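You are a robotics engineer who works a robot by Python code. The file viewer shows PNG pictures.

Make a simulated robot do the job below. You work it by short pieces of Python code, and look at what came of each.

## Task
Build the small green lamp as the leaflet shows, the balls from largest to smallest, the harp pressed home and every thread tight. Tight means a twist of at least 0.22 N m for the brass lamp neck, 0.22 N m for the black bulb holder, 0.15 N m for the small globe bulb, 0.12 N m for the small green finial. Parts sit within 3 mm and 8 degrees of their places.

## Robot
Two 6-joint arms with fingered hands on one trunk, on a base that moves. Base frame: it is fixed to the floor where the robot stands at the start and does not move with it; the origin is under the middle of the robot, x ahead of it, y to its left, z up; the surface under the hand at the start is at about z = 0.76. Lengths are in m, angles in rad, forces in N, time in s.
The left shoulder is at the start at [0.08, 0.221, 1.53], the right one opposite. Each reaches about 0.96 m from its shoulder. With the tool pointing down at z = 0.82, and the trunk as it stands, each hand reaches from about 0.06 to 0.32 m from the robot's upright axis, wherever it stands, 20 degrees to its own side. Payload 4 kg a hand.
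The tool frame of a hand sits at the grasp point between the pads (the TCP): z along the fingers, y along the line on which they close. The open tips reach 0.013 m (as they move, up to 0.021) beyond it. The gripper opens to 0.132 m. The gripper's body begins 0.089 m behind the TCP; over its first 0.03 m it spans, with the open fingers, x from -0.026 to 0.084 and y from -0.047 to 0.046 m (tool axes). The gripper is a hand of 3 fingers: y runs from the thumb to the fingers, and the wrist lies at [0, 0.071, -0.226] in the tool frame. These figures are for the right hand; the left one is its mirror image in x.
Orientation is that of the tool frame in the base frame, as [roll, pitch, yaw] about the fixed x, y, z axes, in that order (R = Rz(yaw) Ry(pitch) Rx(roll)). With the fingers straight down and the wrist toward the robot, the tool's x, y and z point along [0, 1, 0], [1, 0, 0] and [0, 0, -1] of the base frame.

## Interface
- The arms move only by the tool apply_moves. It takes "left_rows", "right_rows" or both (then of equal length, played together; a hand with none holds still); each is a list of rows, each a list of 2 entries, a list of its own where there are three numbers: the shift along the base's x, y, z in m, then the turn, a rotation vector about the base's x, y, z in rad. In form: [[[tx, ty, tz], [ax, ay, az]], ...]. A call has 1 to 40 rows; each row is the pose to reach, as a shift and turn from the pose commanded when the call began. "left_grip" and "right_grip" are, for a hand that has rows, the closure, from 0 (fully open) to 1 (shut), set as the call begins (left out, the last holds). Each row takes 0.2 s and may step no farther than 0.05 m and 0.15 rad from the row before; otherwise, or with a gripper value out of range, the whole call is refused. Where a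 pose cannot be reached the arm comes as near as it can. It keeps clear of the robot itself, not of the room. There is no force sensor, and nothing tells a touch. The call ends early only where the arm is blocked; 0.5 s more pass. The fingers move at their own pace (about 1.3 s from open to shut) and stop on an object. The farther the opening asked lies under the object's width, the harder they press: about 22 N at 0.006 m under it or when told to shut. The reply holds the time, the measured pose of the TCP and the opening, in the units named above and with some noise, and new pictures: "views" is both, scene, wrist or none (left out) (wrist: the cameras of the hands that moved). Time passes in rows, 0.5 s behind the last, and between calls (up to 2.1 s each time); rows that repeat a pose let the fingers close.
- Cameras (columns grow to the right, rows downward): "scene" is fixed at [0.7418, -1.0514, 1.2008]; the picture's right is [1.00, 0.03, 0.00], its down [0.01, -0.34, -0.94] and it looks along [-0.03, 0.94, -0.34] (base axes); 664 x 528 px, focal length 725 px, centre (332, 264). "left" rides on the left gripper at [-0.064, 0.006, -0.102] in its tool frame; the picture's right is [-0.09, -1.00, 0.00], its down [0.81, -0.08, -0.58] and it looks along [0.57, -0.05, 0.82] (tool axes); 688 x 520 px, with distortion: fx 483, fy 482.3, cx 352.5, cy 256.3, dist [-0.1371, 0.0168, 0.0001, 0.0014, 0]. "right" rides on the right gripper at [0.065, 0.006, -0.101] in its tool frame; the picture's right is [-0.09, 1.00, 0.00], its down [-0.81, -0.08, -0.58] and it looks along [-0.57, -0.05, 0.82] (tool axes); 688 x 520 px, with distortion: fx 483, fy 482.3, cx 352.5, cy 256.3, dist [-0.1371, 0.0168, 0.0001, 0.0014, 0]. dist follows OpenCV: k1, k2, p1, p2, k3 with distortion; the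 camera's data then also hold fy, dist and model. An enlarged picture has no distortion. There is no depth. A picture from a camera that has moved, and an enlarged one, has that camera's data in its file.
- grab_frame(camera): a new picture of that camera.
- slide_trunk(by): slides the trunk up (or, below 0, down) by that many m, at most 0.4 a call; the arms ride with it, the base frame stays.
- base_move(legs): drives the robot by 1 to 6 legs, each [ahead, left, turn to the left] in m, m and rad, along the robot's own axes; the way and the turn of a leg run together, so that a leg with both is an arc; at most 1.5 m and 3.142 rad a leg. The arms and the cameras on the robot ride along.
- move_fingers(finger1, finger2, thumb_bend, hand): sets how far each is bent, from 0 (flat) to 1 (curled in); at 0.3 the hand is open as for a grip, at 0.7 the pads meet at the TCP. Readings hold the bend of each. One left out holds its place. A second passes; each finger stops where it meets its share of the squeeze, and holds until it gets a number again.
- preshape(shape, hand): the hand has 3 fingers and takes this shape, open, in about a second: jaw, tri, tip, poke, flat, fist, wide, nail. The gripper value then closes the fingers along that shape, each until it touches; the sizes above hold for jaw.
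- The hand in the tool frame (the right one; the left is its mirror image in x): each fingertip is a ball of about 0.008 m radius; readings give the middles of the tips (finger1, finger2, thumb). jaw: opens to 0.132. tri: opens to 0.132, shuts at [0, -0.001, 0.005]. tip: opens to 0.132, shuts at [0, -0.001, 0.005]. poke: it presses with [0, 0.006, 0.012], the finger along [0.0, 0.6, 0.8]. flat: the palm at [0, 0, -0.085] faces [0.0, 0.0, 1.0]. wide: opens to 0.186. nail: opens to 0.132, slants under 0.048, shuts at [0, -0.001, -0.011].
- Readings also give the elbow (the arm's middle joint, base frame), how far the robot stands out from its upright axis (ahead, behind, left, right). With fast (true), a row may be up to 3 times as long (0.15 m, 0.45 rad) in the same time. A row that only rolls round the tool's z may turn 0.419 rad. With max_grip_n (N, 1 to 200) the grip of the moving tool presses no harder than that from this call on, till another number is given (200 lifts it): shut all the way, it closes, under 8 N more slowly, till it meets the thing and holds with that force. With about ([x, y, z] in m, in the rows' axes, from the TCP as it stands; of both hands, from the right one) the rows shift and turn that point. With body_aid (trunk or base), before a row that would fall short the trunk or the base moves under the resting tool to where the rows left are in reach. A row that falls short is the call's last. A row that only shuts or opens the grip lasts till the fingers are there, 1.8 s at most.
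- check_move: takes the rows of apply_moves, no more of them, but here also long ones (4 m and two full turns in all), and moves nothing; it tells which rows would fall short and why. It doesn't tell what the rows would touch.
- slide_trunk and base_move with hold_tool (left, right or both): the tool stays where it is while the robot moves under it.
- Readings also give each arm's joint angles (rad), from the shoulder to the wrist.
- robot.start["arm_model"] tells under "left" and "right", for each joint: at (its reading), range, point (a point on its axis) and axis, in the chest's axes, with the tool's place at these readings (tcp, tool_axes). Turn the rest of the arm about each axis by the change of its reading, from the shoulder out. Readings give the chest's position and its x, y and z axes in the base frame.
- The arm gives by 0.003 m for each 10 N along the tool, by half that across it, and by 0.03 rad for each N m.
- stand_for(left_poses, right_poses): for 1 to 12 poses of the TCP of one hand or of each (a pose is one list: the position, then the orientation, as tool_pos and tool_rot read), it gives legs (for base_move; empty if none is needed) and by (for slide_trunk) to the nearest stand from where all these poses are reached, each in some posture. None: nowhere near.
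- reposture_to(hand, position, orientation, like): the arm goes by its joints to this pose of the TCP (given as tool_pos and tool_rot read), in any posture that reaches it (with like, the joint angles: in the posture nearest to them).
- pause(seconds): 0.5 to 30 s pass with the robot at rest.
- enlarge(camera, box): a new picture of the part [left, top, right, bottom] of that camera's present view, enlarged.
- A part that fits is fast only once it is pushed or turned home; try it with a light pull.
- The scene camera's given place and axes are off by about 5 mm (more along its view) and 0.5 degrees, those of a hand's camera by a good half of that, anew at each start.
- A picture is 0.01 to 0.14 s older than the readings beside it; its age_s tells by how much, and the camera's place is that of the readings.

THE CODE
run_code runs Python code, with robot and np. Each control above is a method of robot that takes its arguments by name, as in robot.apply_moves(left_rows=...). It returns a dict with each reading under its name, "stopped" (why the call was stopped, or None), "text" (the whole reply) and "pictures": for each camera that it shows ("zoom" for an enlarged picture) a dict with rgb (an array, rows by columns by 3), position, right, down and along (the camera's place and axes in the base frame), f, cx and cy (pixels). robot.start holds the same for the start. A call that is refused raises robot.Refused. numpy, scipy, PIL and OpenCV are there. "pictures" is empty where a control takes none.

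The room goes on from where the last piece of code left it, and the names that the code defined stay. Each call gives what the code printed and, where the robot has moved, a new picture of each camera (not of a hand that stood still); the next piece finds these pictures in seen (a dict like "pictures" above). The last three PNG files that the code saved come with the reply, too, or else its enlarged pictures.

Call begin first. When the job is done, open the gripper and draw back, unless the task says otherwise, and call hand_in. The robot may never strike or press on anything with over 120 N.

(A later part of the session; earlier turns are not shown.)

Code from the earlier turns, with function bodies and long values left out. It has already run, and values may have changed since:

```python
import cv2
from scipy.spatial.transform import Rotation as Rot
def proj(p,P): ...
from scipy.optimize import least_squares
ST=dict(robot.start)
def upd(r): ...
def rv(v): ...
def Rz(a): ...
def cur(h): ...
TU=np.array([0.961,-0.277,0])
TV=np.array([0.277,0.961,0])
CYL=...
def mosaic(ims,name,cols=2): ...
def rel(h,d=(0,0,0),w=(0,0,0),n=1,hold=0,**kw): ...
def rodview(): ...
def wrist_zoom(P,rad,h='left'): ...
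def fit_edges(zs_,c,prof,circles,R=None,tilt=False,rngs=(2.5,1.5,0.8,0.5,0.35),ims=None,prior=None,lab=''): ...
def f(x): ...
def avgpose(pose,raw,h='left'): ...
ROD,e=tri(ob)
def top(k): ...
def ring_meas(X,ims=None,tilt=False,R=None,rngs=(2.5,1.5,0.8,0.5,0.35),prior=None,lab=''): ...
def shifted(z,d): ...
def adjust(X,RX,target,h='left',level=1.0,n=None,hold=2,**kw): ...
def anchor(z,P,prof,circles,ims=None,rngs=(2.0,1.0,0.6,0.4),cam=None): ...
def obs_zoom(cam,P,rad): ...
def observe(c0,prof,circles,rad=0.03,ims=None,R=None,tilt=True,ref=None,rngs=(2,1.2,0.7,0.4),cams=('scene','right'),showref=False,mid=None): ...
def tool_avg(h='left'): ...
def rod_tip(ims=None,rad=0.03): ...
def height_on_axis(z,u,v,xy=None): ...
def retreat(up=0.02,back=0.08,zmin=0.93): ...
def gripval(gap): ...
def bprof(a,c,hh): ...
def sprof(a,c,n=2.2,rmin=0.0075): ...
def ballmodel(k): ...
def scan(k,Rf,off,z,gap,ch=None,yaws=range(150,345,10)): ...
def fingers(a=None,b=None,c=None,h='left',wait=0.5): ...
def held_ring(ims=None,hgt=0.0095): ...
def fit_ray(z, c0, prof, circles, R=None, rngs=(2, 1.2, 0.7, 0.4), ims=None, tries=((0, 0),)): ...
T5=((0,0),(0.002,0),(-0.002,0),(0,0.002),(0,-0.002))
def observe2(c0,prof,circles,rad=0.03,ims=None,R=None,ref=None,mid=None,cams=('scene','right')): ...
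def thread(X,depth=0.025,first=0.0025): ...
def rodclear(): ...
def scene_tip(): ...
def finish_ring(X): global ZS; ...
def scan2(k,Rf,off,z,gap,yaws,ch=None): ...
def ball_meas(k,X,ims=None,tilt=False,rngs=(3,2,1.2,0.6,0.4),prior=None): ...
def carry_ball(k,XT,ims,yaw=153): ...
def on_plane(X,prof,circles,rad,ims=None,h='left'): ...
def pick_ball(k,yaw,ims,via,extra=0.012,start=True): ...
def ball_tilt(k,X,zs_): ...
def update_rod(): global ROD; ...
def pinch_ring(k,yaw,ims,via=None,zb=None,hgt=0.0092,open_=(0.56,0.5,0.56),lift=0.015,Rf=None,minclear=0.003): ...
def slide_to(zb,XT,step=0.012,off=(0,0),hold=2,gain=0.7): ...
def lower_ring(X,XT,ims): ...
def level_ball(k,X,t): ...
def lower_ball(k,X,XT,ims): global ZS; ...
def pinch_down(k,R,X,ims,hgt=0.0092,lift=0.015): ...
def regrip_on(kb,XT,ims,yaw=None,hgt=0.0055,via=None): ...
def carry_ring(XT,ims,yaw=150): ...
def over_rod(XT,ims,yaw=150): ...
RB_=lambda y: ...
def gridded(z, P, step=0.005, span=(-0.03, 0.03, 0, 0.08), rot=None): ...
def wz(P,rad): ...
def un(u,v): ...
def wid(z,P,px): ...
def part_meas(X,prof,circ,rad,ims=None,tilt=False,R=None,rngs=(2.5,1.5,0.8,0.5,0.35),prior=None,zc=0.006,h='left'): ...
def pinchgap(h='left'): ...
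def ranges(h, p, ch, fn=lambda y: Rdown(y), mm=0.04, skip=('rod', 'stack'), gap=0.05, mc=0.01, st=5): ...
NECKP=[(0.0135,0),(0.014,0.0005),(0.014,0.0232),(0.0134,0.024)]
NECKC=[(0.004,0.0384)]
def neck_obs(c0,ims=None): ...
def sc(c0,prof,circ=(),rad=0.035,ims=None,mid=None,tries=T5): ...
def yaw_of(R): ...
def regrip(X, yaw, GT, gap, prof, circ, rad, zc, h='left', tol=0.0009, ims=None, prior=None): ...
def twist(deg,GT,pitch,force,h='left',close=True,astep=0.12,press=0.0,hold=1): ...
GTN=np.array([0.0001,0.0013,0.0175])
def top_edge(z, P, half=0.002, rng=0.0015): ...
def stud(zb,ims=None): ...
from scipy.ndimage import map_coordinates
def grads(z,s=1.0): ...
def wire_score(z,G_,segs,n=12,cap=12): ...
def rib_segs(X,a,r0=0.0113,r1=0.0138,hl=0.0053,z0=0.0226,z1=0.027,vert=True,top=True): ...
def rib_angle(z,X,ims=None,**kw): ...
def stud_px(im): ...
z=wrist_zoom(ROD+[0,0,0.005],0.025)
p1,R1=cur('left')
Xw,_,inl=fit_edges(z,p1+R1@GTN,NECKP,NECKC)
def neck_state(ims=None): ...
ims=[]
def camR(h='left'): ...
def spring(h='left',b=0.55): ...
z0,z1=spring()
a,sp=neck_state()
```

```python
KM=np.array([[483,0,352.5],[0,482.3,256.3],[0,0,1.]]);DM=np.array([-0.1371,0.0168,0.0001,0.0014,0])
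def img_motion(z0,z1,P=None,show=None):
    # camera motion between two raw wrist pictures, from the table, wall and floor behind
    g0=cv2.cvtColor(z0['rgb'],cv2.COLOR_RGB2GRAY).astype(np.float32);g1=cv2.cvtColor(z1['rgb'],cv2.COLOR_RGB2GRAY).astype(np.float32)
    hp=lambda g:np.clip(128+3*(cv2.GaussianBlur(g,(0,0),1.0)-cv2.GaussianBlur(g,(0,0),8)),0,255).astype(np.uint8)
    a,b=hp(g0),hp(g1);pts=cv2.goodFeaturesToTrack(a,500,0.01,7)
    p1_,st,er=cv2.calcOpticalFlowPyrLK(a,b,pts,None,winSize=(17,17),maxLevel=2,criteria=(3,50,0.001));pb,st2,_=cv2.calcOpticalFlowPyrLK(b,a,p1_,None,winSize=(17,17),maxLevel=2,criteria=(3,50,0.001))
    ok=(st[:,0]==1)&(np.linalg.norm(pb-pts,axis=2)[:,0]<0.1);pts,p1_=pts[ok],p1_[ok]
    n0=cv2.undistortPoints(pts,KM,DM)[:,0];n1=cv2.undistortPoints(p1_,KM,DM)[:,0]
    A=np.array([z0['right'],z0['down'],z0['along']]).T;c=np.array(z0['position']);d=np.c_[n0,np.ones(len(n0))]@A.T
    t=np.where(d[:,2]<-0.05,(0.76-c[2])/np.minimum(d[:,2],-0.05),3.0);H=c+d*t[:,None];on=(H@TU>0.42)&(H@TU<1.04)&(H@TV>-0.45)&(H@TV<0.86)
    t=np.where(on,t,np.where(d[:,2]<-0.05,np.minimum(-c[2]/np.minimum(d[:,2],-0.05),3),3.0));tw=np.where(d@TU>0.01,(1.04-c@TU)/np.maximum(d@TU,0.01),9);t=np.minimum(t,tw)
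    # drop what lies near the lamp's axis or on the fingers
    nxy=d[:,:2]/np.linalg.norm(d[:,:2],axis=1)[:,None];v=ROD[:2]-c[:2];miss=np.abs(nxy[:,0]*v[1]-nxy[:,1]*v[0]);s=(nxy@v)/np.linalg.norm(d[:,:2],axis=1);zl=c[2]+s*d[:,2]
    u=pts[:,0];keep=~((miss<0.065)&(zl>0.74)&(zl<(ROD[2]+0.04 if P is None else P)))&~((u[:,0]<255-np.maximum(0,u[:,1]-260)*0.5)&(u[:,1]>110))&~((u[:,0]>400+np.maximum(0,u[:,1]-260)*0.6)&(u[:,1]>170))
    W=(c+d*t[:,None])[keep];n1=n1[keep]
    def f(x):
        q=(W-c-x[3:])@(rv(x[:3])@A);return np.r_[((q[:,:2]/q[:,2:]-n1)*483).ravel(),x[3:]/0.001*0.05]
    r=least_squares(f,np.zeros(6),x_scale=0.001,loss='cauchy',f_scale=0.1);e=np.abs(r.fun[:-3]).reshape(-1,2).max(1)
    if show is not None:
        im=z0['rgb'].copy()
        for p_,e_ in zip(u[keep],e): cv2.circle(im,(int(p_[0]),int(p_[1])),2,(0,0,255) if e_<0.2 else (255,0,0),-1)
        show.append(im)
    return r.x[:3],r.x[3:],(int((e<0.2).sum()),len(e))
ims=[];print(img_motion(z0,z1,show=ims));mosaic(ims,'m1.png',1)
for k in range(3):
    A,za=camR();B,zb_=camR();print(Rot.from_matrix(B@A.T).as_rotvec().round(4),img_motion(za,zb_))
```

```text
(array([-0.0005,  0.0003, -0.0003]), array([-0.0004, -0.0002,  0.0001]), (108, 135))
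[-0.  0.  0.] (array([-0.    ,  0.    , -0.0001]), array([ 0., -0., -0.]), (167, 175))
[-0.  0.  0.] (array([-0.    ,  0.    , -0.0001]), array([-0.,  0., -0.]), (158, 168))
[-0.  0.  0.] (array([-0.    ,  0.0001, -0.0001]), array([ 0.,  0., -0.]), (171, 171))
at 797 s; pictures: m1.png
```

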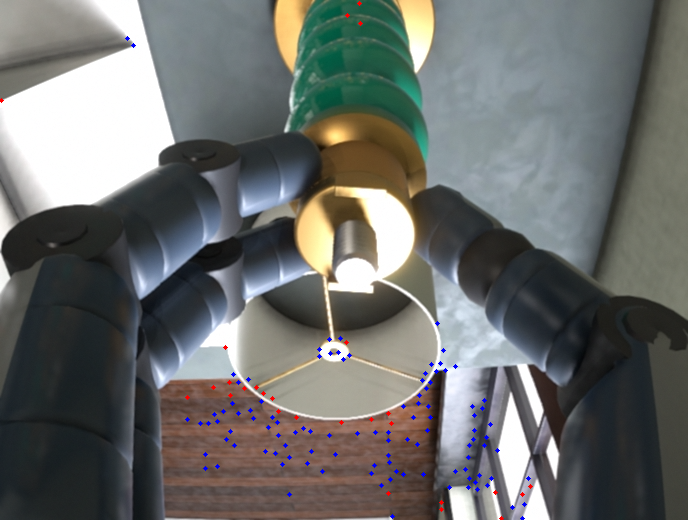

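```python
def tw_meas(deg,GT,force,h='left',close=True,astep=0.04,b=0.55,press=0.0,other=None,rad_ok=True):
    p,R1=cur(h);n=max(2,int(np.ceil(np.radians(abs(deg))/astep)))
    if close:
        upd(robot.apply_moves(**{h+'_rows':[[[0,0,0],[0,0,0]]]*4,h+'_grip':1.0},max_grip_n=force))
    rows=[[[0,0,-press*min(1,2*i/n)],[0,0,-np.radians(deg)*i/n]] for i in range(1,n+1)]
    r=upd(robot.apply_moves(**{h+'_rows':rows},about=(R1@GT).tolist(),views='wrist'));assert not r['stopped'],r['stopped']
    z=r['pictures'][h];A=np.array([z['right'],z['down'],z['along']]).T;g=ST[h+'_finger_gap'];tips=ST[h+'_fingertips']
    upd(robot.pause(seconds=0.5));A2,_=camR(h)
    upd(robot.move_fingers(hand=h,finger1=b,finger2=b,thumb_bend=b));upd(robot.pause(seconds=0.6));B,_=camR(h)
    w=Rot.from_matrix(B@A.T).as_rotvec();w2=Rot.from_matrix(B@A2.T).as_rotvec()
    print('spring',w.round(4),'later',w2.round(4),'-> %.2f / %.2f Nm'%(-w[2]/0.03,-w2[2]/0.03),'gap',g);return -w[2]/0.03
XN=np.r_[ROD[:2],ROD[2]-0.0148]
regrip(XN,225,GTN,0.042,NECKP,NECKC,0.03,0.02);print()
tw_meas(20,GTN,12,close=False)
regrip(XN,215,GTN,0.042,NECKP,NECKC,0.03,0.02);print()
tw_meas(20,GTN,12)
ims=[];a,sp=neck_state(ims);mosaic(ims,'m1.png',1)
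```

```text
grip off [-0.7  0.2 -0.7] [0.81] 1 
spring [0.0002 0.     0.0001] later [0.0001 0.0001 0.0002] -> -0.00 / -0.01 Nm gap 0.0417
grip off [-0.4 -0.9  0. ] [0.82] 2 
spring [-0.0002 -0.0004 -0.0018] later [-0.0001 -0.0003 -0.0012] -> 0.06 / 0.04 Nm gap 0.0211
stud px 125.85 rib 51.1 (0.85) hand 195.12 [-3.137, -0.004, -1.307]
at 814 s; pictures: scene, left, m1.png
```

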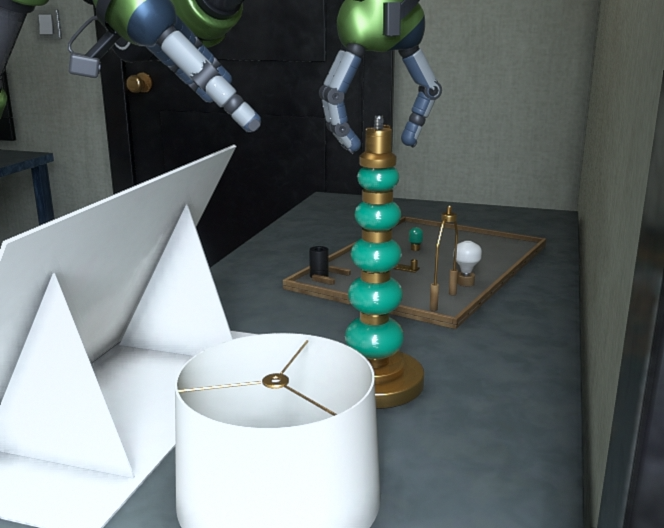

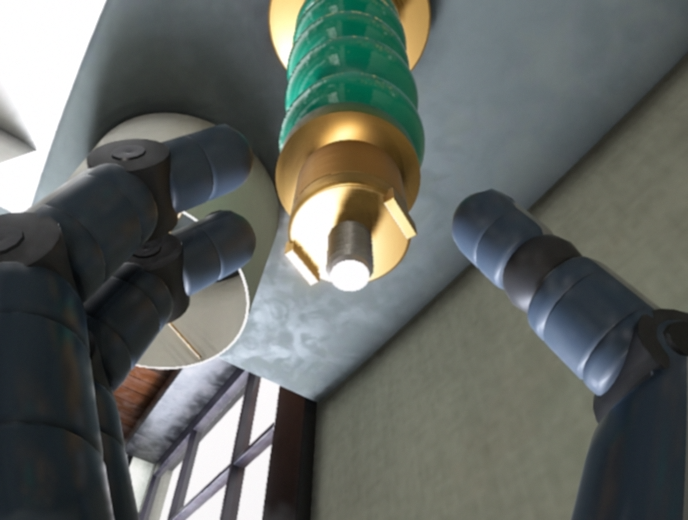

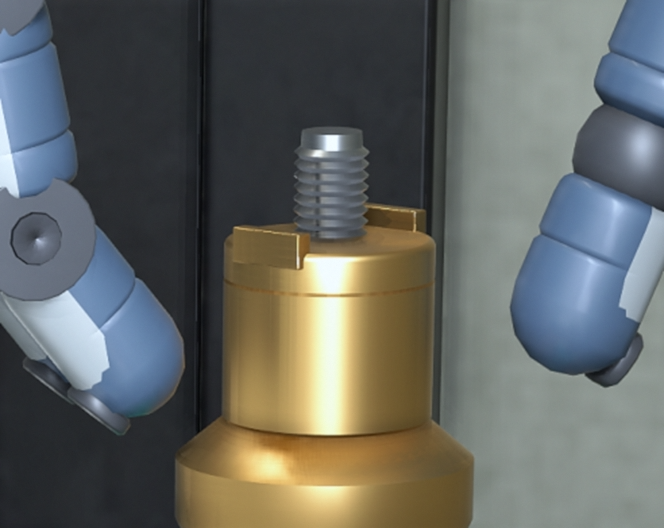

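```python
ims=[]
for F,deg in((12,30),(18,25)):
    regrip(XN,225,GTN,0.042,NECKP,NECKC,0.03,0.02);print()
    tw_meas(deg,GTN,F)
    a,sp=neck_state(ims)
mosaic(ims,'m1.png',2)
```

```text
grip off [0.6 0.  0.1] [0.8] 2 
spring [-0.0006 -0.0002 -0.0022] later [-0.0004 -0.     -0.0005] -> 0.07 / 0.02 Nm gap 0.0198
stud px 126.86 rib 22.2 (0.90) hand 195.06 [3.136, 0.001, -1.308]
grip off [0.1 0.2 0.5] [0.86] 0 
spring [ 0.0002 -0.001  -0.0023] later [ 0.0005 -0.0009 -0.0018] -> 0.08 / 0.06 Nm gap 0.0218
stud px 127.36 rib 179.2 (0.90) hand 200.04 [-3.141, 0.001, -1.221]
at 833 s; pictures: scene, left, m1.png
```

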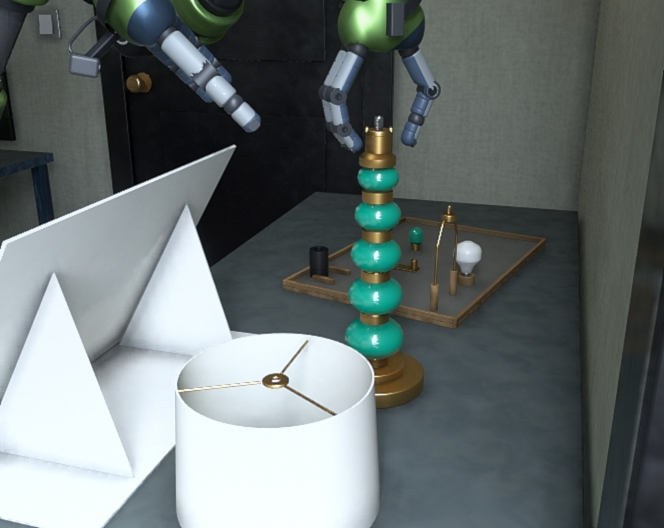

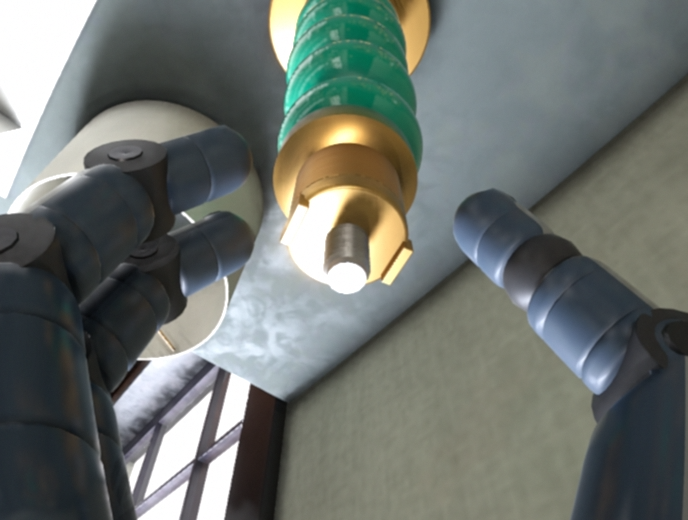

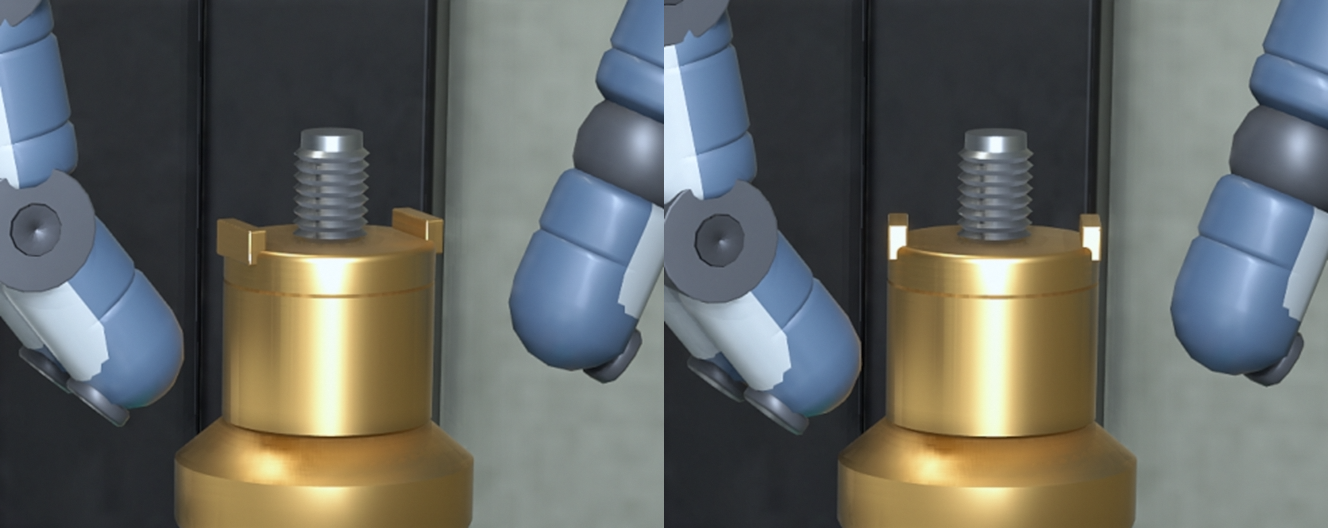

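```python
ims=[]
for F,deg in((18,30),(18,30)):
    regrip(XN,225,GTN,0.042,NECKP,NECKC,0.03,0.02);print()
    T=tw_meas(deg,GTN,F);a0,sp0=a,sp
    a,sp=neck_state(ims);print('turned %.1f, thread %.1f'%((a0-a)%180,(sp-sp0)/0.0316))
    if T>0.25: break
mosaic(ims,'m1.png',2)
```

```text
grip off [-0.1  0.  -0.5] [0.92] 1 
spring [-0.0008 -0.0003 -0.0039] later [-0.0003 -0.0006 -0.0021] -> 0.13 / 0.07 Nm gap 0.0193
stud px 128.31 rib 150.4 (0.81) hand 194.48 [-3.14, -0.005, -1.318]
turned 28.8, thread 30.2
grip off [ 0.2 -0.3  0.2] [0.91] 0 
spring [ 0.0003 -0.0017 -0.0033] later [ 0.0006 -0.0017 -0.0015] -> 0.11 / 0.05 Nm gap 0.0218
stud px 129.04 rib 121.7 (0.76) hand 195.06 [-3.14, 0.002, -1.308]
turned 28.7, thread 23.1
at 855 s; pictures: scene, left, m1.png
```

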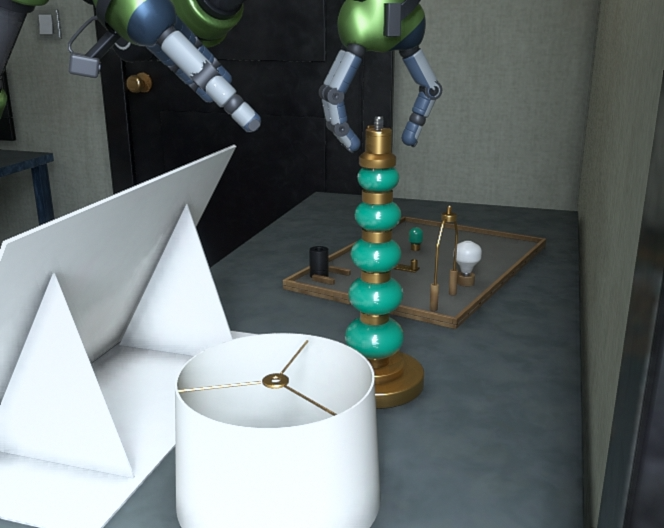

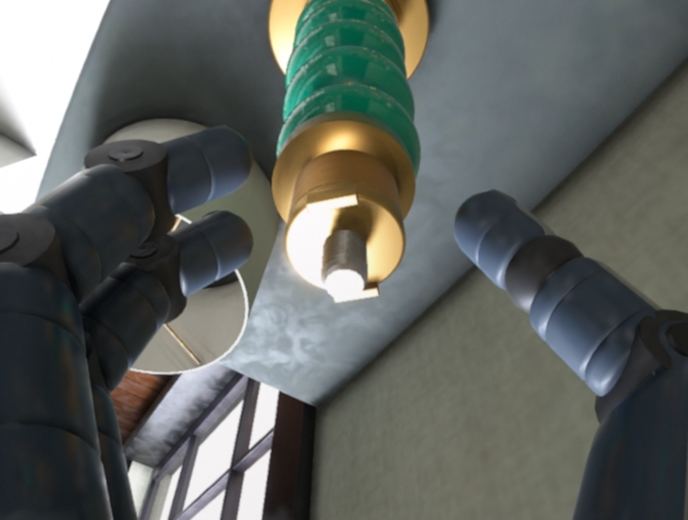

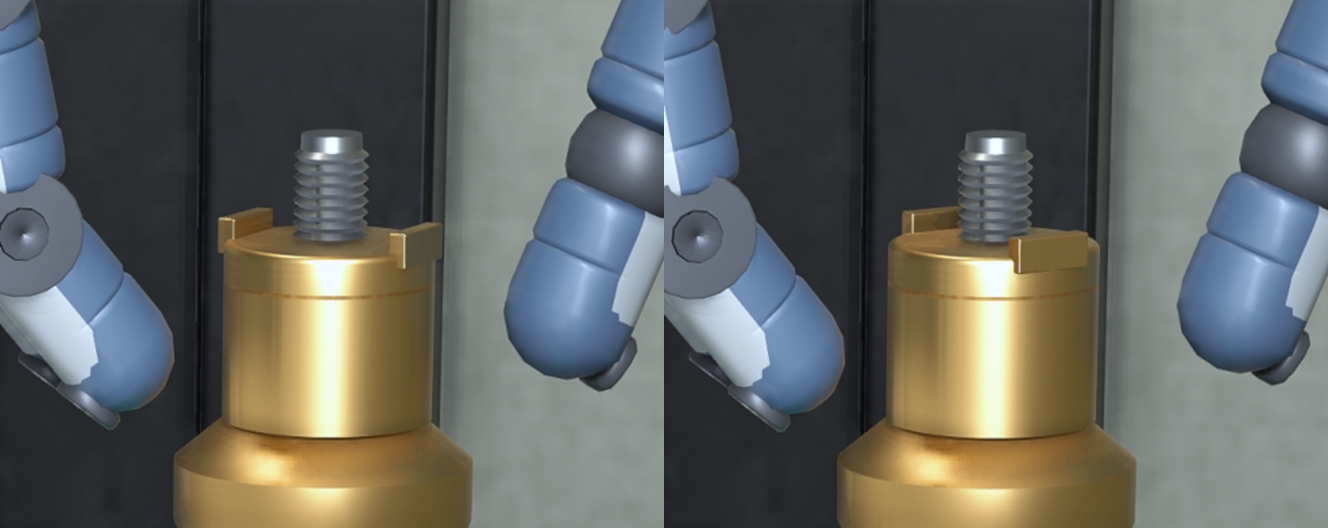

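```python
ims=[]
for k in range(4):
    regrip(XN,225,GTN,0.042,NECKP,NECKC,0.03,0.02);print()
    T=tw_meas(30,GTN,18);a0,sp0=a,sp
    a,sp=neck_state(ims);print('turned %.1f, thread %.1f'%((a0-a)%180,(sp-sp0)/0.0316))
    if T>0.25 or (a0-a)%180<24 or (sp-sp0)/0.0316<15: break
ims.append(obs_zoom('scene',ROD-[0,0,0.14],0.17)['rgb'])
mosaic(ims[-2:],'m1.png',2)
```

```text
grip off [-0.2 -0.4 -0.1] [0.9] 1 
spring [-0.0006 -0.0049 -0.0039] later [-0.0009 -0.0036 -0.002 ] -> 0.13 / 0.07 Nm gap 0.0195
stud px 129.95 rib 97.9 (0.85) hand 195.29 [-3.14, 0.0, -1.304]
turned 23.8, thread 28.8
at 865 s; pictures: scene, m1.png
```

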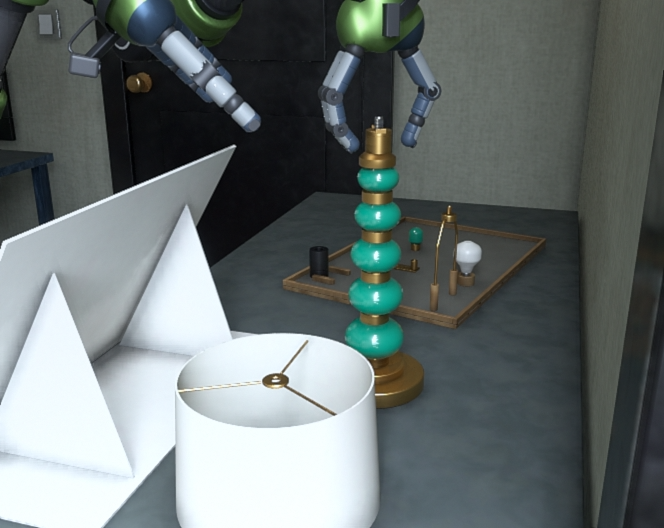

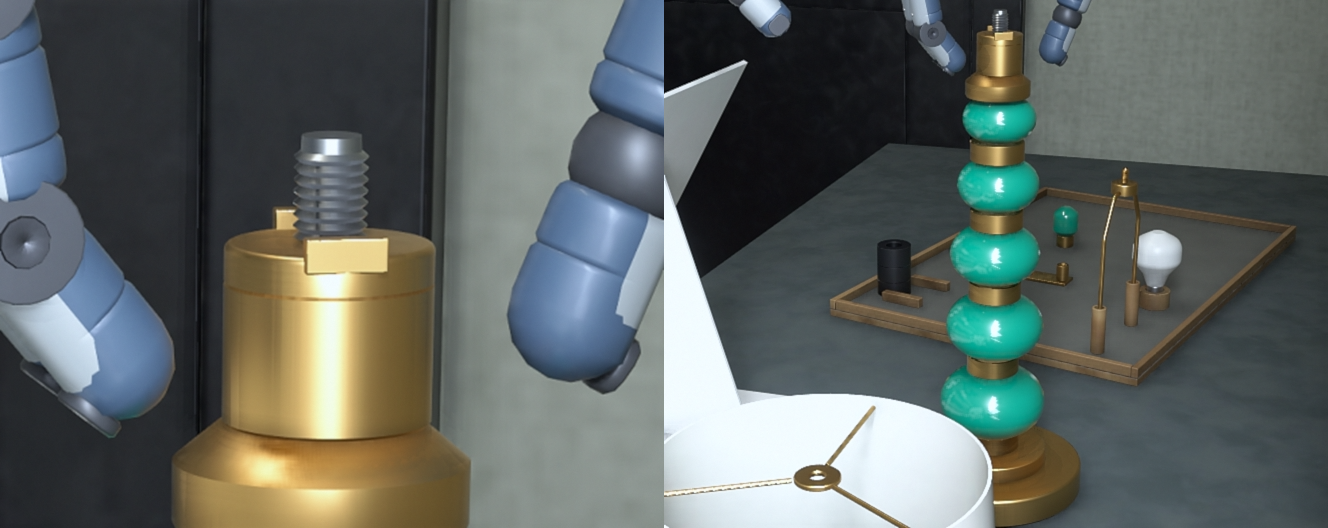

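```python
ims=[]
for k in range(2):
    regrip(XN,225,GTN,0.042,NECKP,NECKC,0.03,0.02);print()
    T=tw_meas(30,GTN,200);a0,sp0=a,sp
    a,sp=neck_state(ims);print('turned %.1f, thread %.1f'%((a0-a)%180,(sp-sp0)/0.0316))
    if T>0.3 or (sp-sp0)/0.0316<8: break
mosaic(ims[-2:],'m1.png',2)
```

```text
grip off [ 0.4  0.4 -0.2] [0.9] 2 
spring [ 0.0033 -0.0007 -0.0051] later [ 0.0034 -0.0001 -0.0024] -> 0.17 / 0.08 Nm gap 0.0218
stud px 131.02 rib 68.3 (0.86) hand 194.83 [-3.14, -0.004, -1.312]
turned 29.6, thread 33.9
grip off [0.2 0.2 1. ] [0.83] 2 
spring [ 0.001   0.0022 -0.0056] later [ 0.0004  0.0019 -0.0033] -> 0.19 / 0.11 Nm gap 0.0215
stud px 131.46 rib 48.0 (0.84) hand 195.06 [3.139, 0.005, -1.308]
turned 20.3, thread 13.8
at 887 s; pictures: scene, m1.png
```

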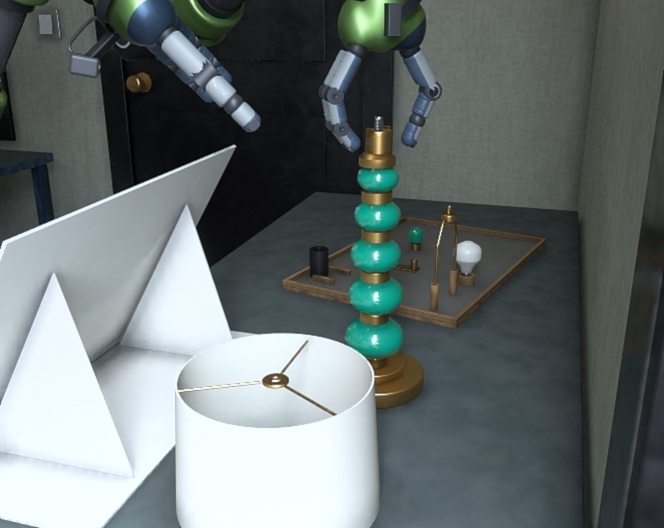

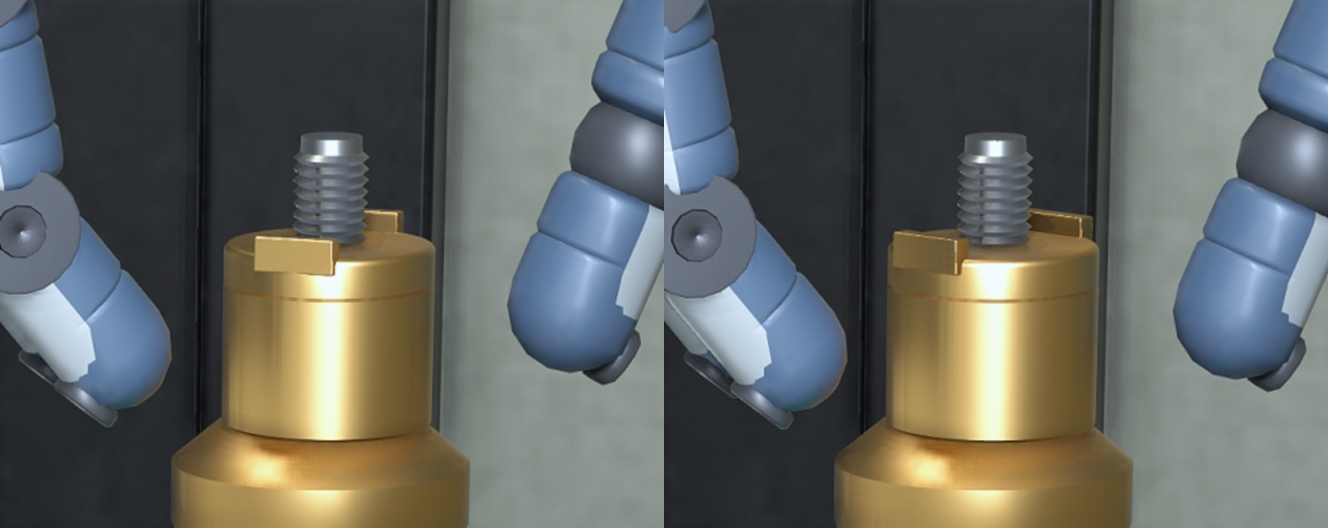

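```python
ims=[]
for k in range(3):
    regrip(XN,225,GTN,0.042,NECKP,NECKC,0.03,0.02);print()
    T=tw_meas(30,GTN,200);a0,sp0=a,sp
    a,sp=neck_state(ims);print('turned %.1f, thread %.1f'%((a0-a+90)%180-90,(sp-sp0)/0.0316))
    if T>0.3 or (sp-sp0)/0.0316<6: break
mosaic(ims[-2:],'m1.png',2)
```

```text
grip off [0.5 0.  0.6] [0.78] 2 
spring [ 0.0013 -0.0029 -0.0061] later [ 0.0015 -0.003  -0.0035] -> 0.20 / 0.12 Nm gap 0.0205
stud px 132.32 rib 19.3 (0.89) hand 195.17 [-3.139, -0.001, -1.306]
turned 28.7, thread 27.3
grip off [-0.4 -0.2  0.1] [0.86] 2 
spring [ 0.0025  0.0002 -0.0058] later [ 0.0031  0.     -0.0032] -> 0.19 / 0.11 Nm gap 0.0217
stud px 132.85 rib 0.5 (0.93) hand 194.66 [3.136, 0.002, -1.315]
turned 18.8, thread 16.5
grip off [ 0.6 -0.2  0.1] [0.89] 1 
spring [ 0.0006  0.0002 -0.0047] later [-0.001  -0.0005 -0.0018] -> 0.16 / 0.06 Nm gap 0.0198
stud px 133.87 rib 153.2 (0.85) hand 195.06 [3.141, -0.003, -1.308]
turned 27.3, thread 32.3
at 919 s; pictures: scene, m1.png
```

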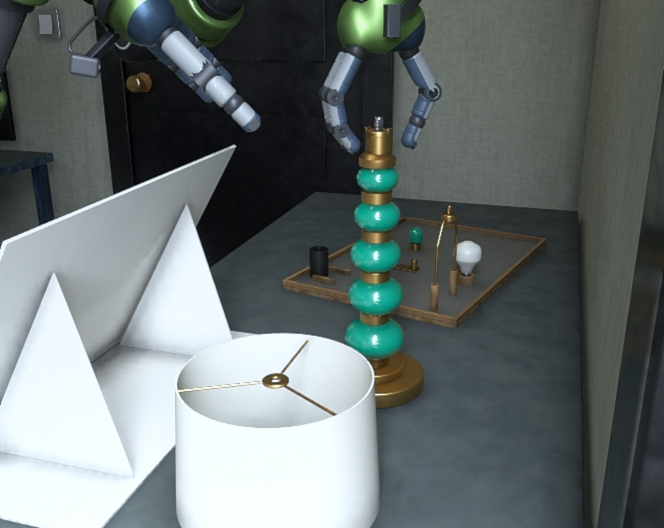

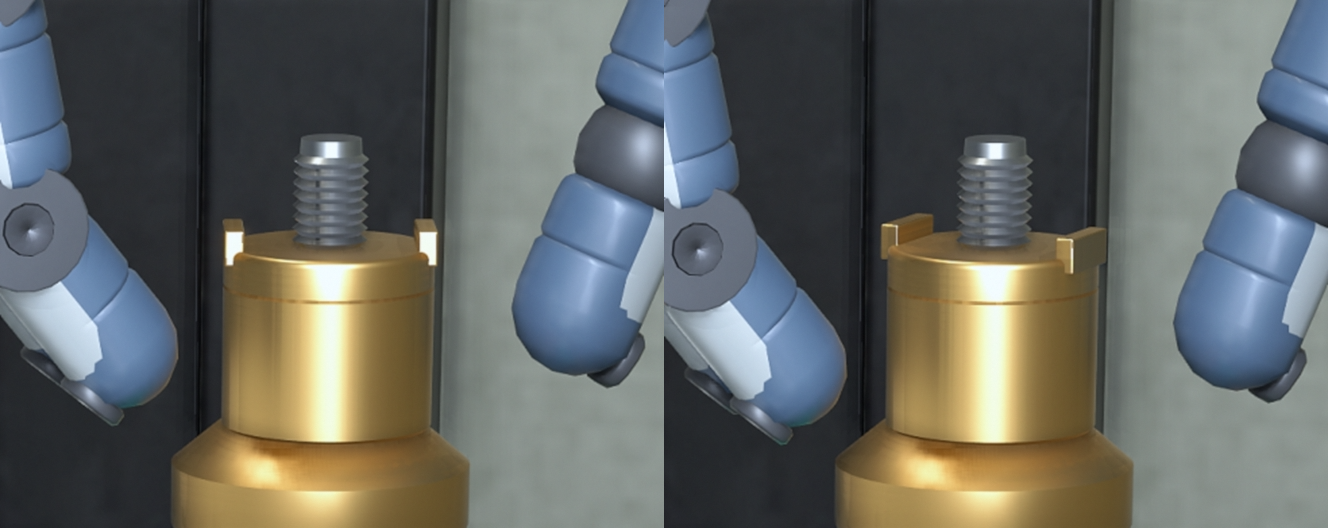

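```python
ims=[]
for k in range(4):
    regrip(XN-[0,0,0.001],225,GTN,0.042,NECKP,NECKC,0.03,0.02);print()
    T=tw_meas(35,GTN,200);a0,sp0=a,sp
    a,sp=neck_state(ims);print('turned %.1f, thread %.1f'%((a0-a+90)%180-90,(sp-sp0)/0.0316))
    if T>0.3 or (sp-sp0)/0.0316<6: break
ims.append(obs_zoom('scene',ROD-[0,0,0.07],0.08)['rgb'])
mosaic(ims[-2:],'m1.png',2)
```

```text
grip off [-0.1 -0.4  0.6] [0.88] 0 
spring [-0.0002 -0.0014 -0.0044] later [-0.     -0.0011 -0.0019] -> 0.15 / 0.06 Nm gap 0.0212
stud px 134.50 rib 130.2 (0.74) hand 190.24 [-3.138, 0.0, -1.392]
turned 23.0, thread 20.1
grip off [ 0.5 -0.4  0.8] [0.87] 0 
spring [ 0.0005 -0.0034 -0.0037] later [ 0.0008 -0.0034 -0.0021] -> 0.12 / 0.07 Nm gap 0.0208
stud px 100.58 rib 118.1 (0.36) hand 189.96 [3.14, -0.002, -1.397]
turned 12.1, thread -1073.4
at 941 s; pictures: scene, left, m1.png
```

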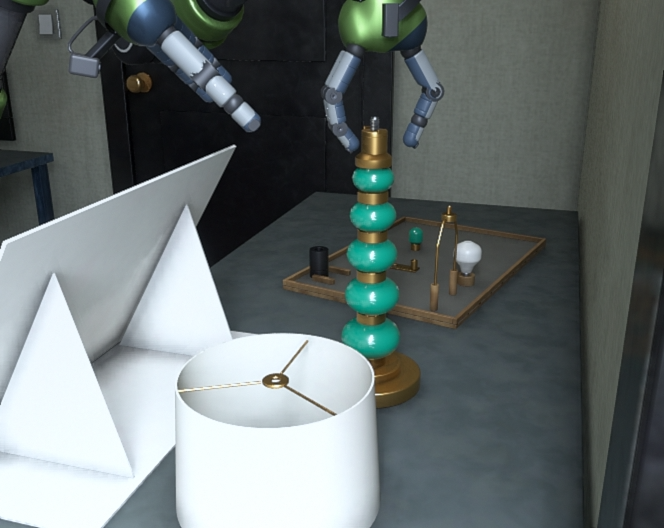

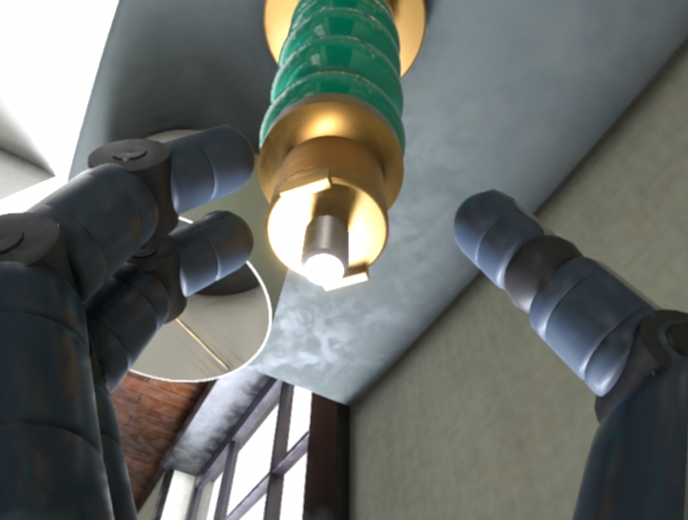

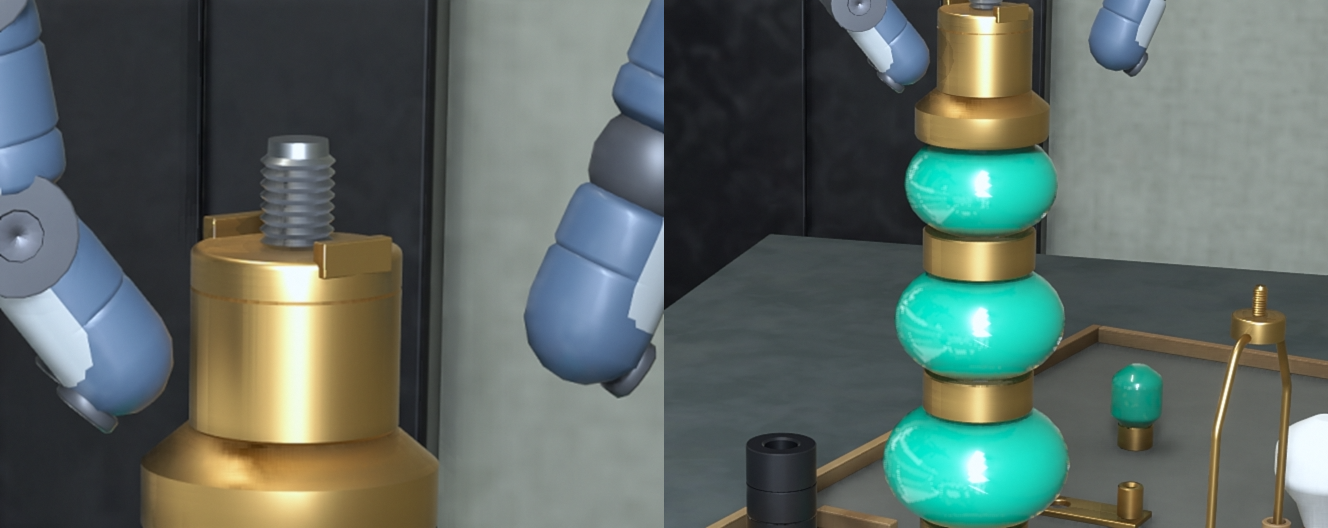

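```python
pa,Ra=tool_avg();p1,R1=cur('left');ims=[]
zw=wrist_zoom(ROD+[-0.004,0,0.005],0.03)
best=None
for d in([0,0,0],[-0.004,0,0],[-0.004,0.003,0],[-0.004,-0.003,0]):
    Xw,_,inl=fit_edges(zw,ROD+[0,0,-0.016]+d,NECKP,NECKC)
    if best is None or inl[0]>best[1][0]: best=(Xw,inl)
Xw,_,inl=fit_edges(zw,best[0],NECKP,NECKC,ims=ims);print('wrist',(Xw+pa-p1-ROD)*1000,inl,rib_angle(zw,Xw,None,vert=False))
x,g=sc(ROD+[-0.0043,0,-0.0168],NECKP,ims=ims);print('scene',(x-ROD)*1000,g)
z=obs_zoom('scene',np.r_[ROD[:2],0.79],0.06);ims.append(z['rgb'])
z=obs_zoom('right',ROD,0.035);x2,g=fit_ray(z,Xw,NECKP,[],ims=ims,tries=T5);print('right',(x2-ROD)*1000,g,z['right'])
mosaic(ims,'m1.png',2)
```

```text
wrist [ -4.4181   0.3551 -16.2383] [0.82] (array([123.87,  -0.21,  -0.22]), np.float64(0.77))
scene [ -4.3484  -0.     -16.48  ] 0.92
right [ -4.1272  -0.952  -18.0137] 0.46 [-0.3049  0.9366  0.1728]
at 941 s; pictures: m1.png
```

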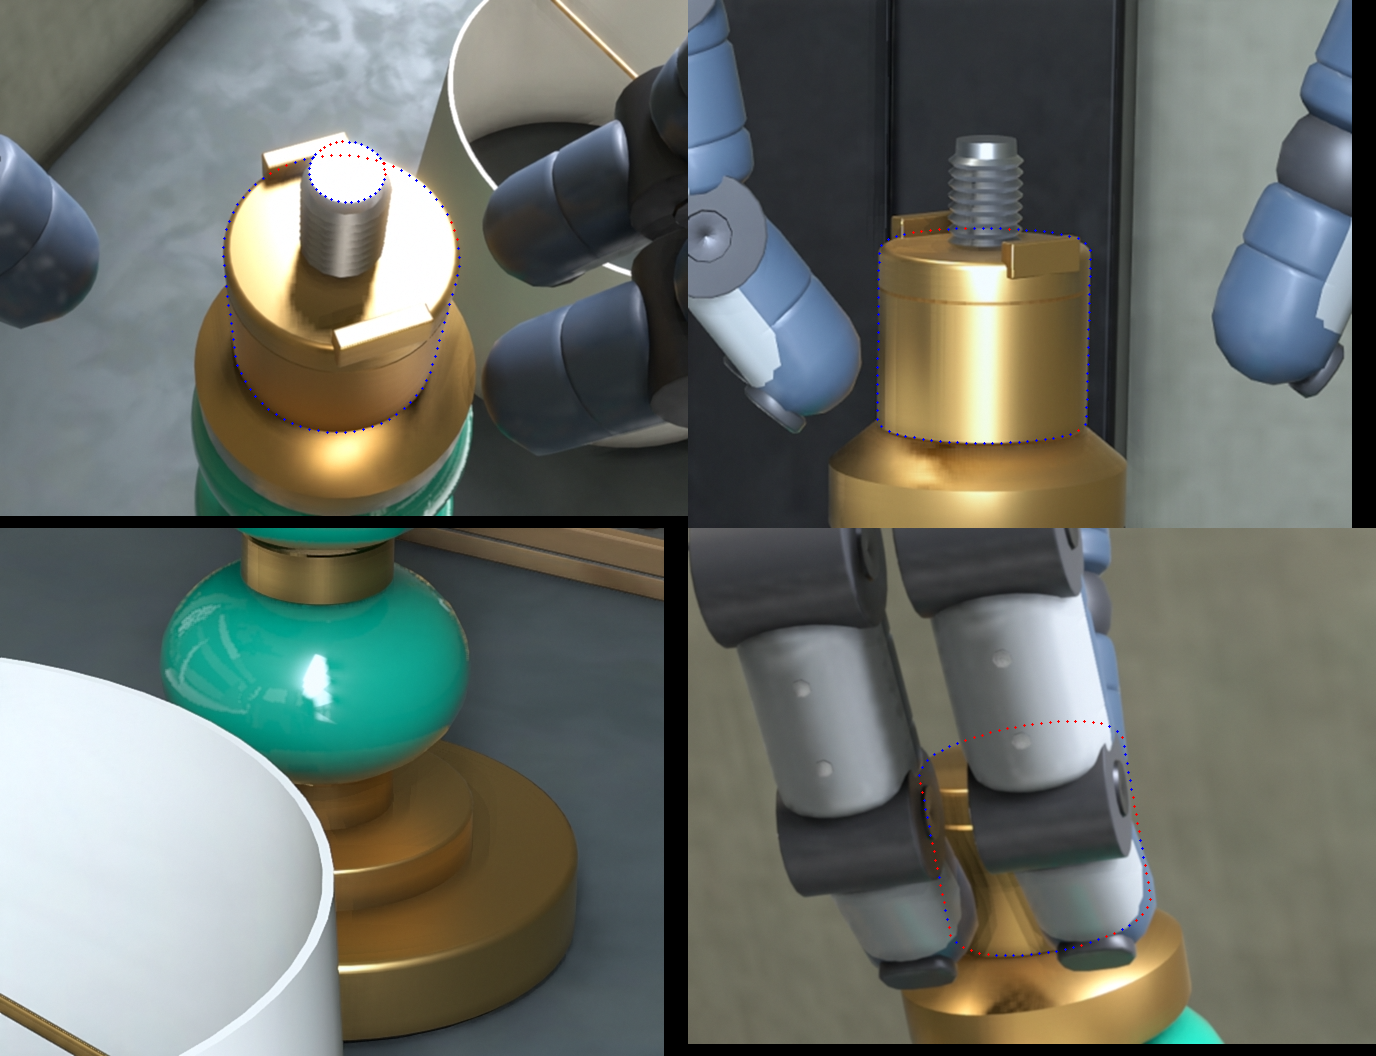

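```python
def set_axis(xy):
    ROD[:2]=xy
    for kk in('rod','base','base2','stack'): CYL[kk][:2]=ROD[:2]
set_axis(ROD[:2]+[-0.0044,0.0])
ZN=ROD[2]-0.0168;XN=np.r_[ROD[:2],ZN+0.0006]
GT2=np.array([0.0001,0.0013,0.0225])
regrip(XN,170,GT2,0.05,NECKP,NECKC,0.03,0.02);print()
rel('left',hold=5,grip=1.0,max_grip_n=200);print(ST['left_finger_gap'],ST['left_fingertips'],ST['left_bend'])
pa0,_=tool_avg();ims=[obs_zoom('scene',ROD+[0,0,0.005],0.035)['rgb']];cmd=0
for k in range(5):
    r=rel('left',[0,0,-0.003],n=2);cmd+=3
    pa,_=tool_avg();print('cmd',cmd,'moved',((pa-pa0)*1000).round(1),ST['left_finger_gap'],(np.array(ST['left_fingertips'])*1000).round(1).tolist())
    if (pa0-pa)[2]>0.004: break
ims.append(obs_zoom('scene',ROD+[0,0,0.005],0.035)['rgb'])
rel('left',[0,0,(cmd/1000-(pa0-pa)[2])],n=3);pa,_=tool_avg();print('moved',((pa-pa0)*1000).round(1))
rel('left',hold=2,grip=gripval(0.045));pa,_=tool_avg();print('moved',((pa-pa0)*1000).round(1))
mosaic(ims,'m1.png',2)
```

```text
grip off [-0.4  0.1 -0.5] [0.87] 0 
0.0213 [[-0.0123, 0.0172, 0.0054], [0.0126, 0.0159, 0.0054], [0.0001, -0.019, 0.0037]] [0.65, 0.65, 0.63]
cmd 3 moved [-0.1  0.3 -0.7] 0.0211 [[-12.3, 17.2, 5.4], [12.6, 15.9, 5.4], [0.1, -19.0, 3.7]]
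cmd 6 moved [-0.1 -0.1 -2.2] 0.0218 [[-12.1, 16.2, 4.0], [12.2, 15.6, 3.7], [0.1, -19.0, 3.7]]
cmd 9 moved [-0.1 -0.1 -2.4] 0.0218 [[-12.1, 16.2, 4.0], [12.2, 15.6, 3.7], [0.1, -19.0, 3.7]]
cmd 12 moved [ 0.4 -0.3 -2.8] 0.0218 [[-12.1, 16.2, 4.0], [12.2, 15.6, 3.7], [0.1, -19.0, 3.7]]
cmd 15 moved [-0.6 -0.7 -2.9] 0.022 [[-12.1, 16.2, 4.0], [12.2, 15.6, 3.7], [0.6, -17.2, 3.2]]
moved [-1.4  0.2 -1.1]
moved [-2.5 -0.8 -0.9]
at 952 s; pictures: scene, left, m1.png
```

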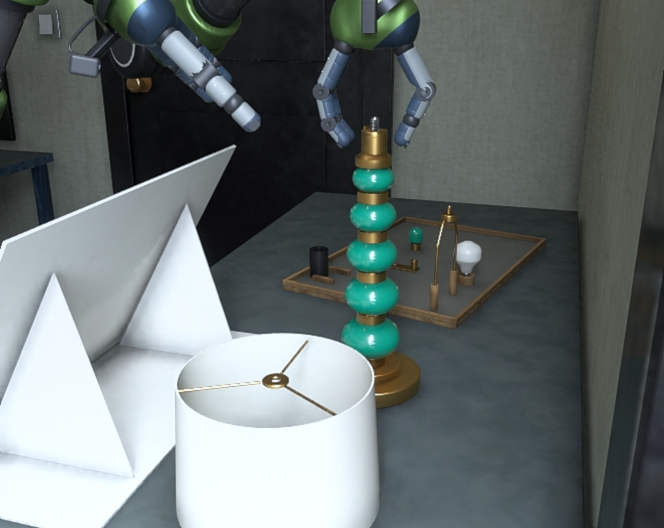

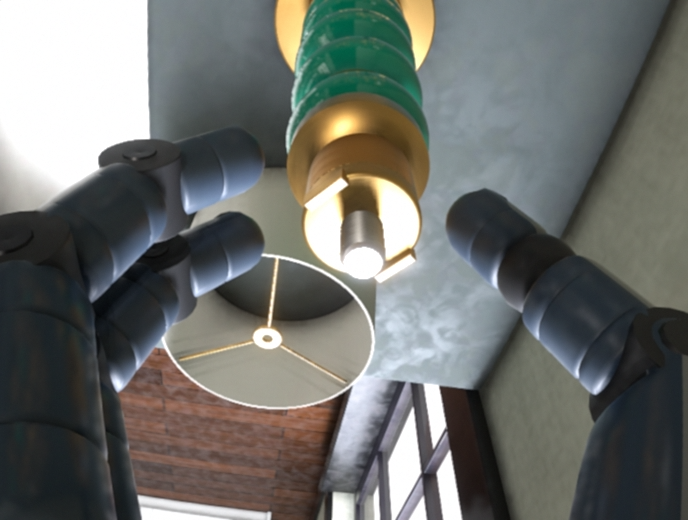

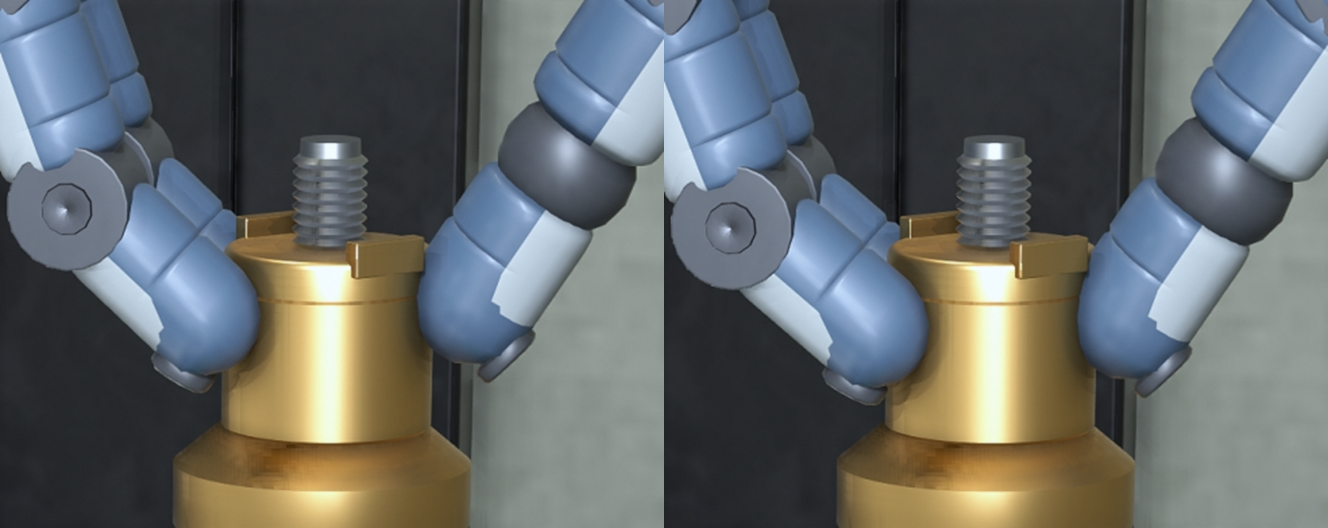

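```python
def hand_z():
    # height of the hand over the neck, from the wrist picture (fine), in mm
    p1,R1=cur('left');z=wrist_zoom(XN+[0,0,0.02],0.03);X,_,inl=fit_edges(z,XN,NECKP,NECKC);return (R1.T@(X-p1)*1000).round(2)
regrip(XN,170,GT2,0.045,NECKP,NECKC,0.03,0.02);print()
rel('left',hold=6,grip=1.0,max_grip_n=6);print(ST['left_finger_gap'],ST['left_fingertips'],hand_z())
for k in range(4):
    r=rel('left',[0,0,-0.003],n=2);hz=hand_z();print('cmd',3*k+3,hz,ST['left_finger_gap'])
    if hz[2]<17.5: break
A,z0=camR()
rel('left',[0,0,0.0],n=1);print(hand_z())
```

```text
grip off [ 0.2  0.6 -1.5] [0.9] 0 
0.0214 [[-0.0123, 0.0175, 0.0047], [0.0125, 0.0178, 0.0053], [0.0006, -0.0183, 0.0043]] [ 0.3   1.81 20.89]
cmd 3 [ 0.28  2.22 20.42] 0.0213
cmd 6 [ 0.32  2.48 18.87] 0.0214
cmd 9 [ 0.42  2.42 16.59] 0.0217
[ 0.47  2.4  16.39]
at 958 s; pictures: scene, left, 1910_zoom.png, 1913_zoom.png, 1917_zoom.png
```

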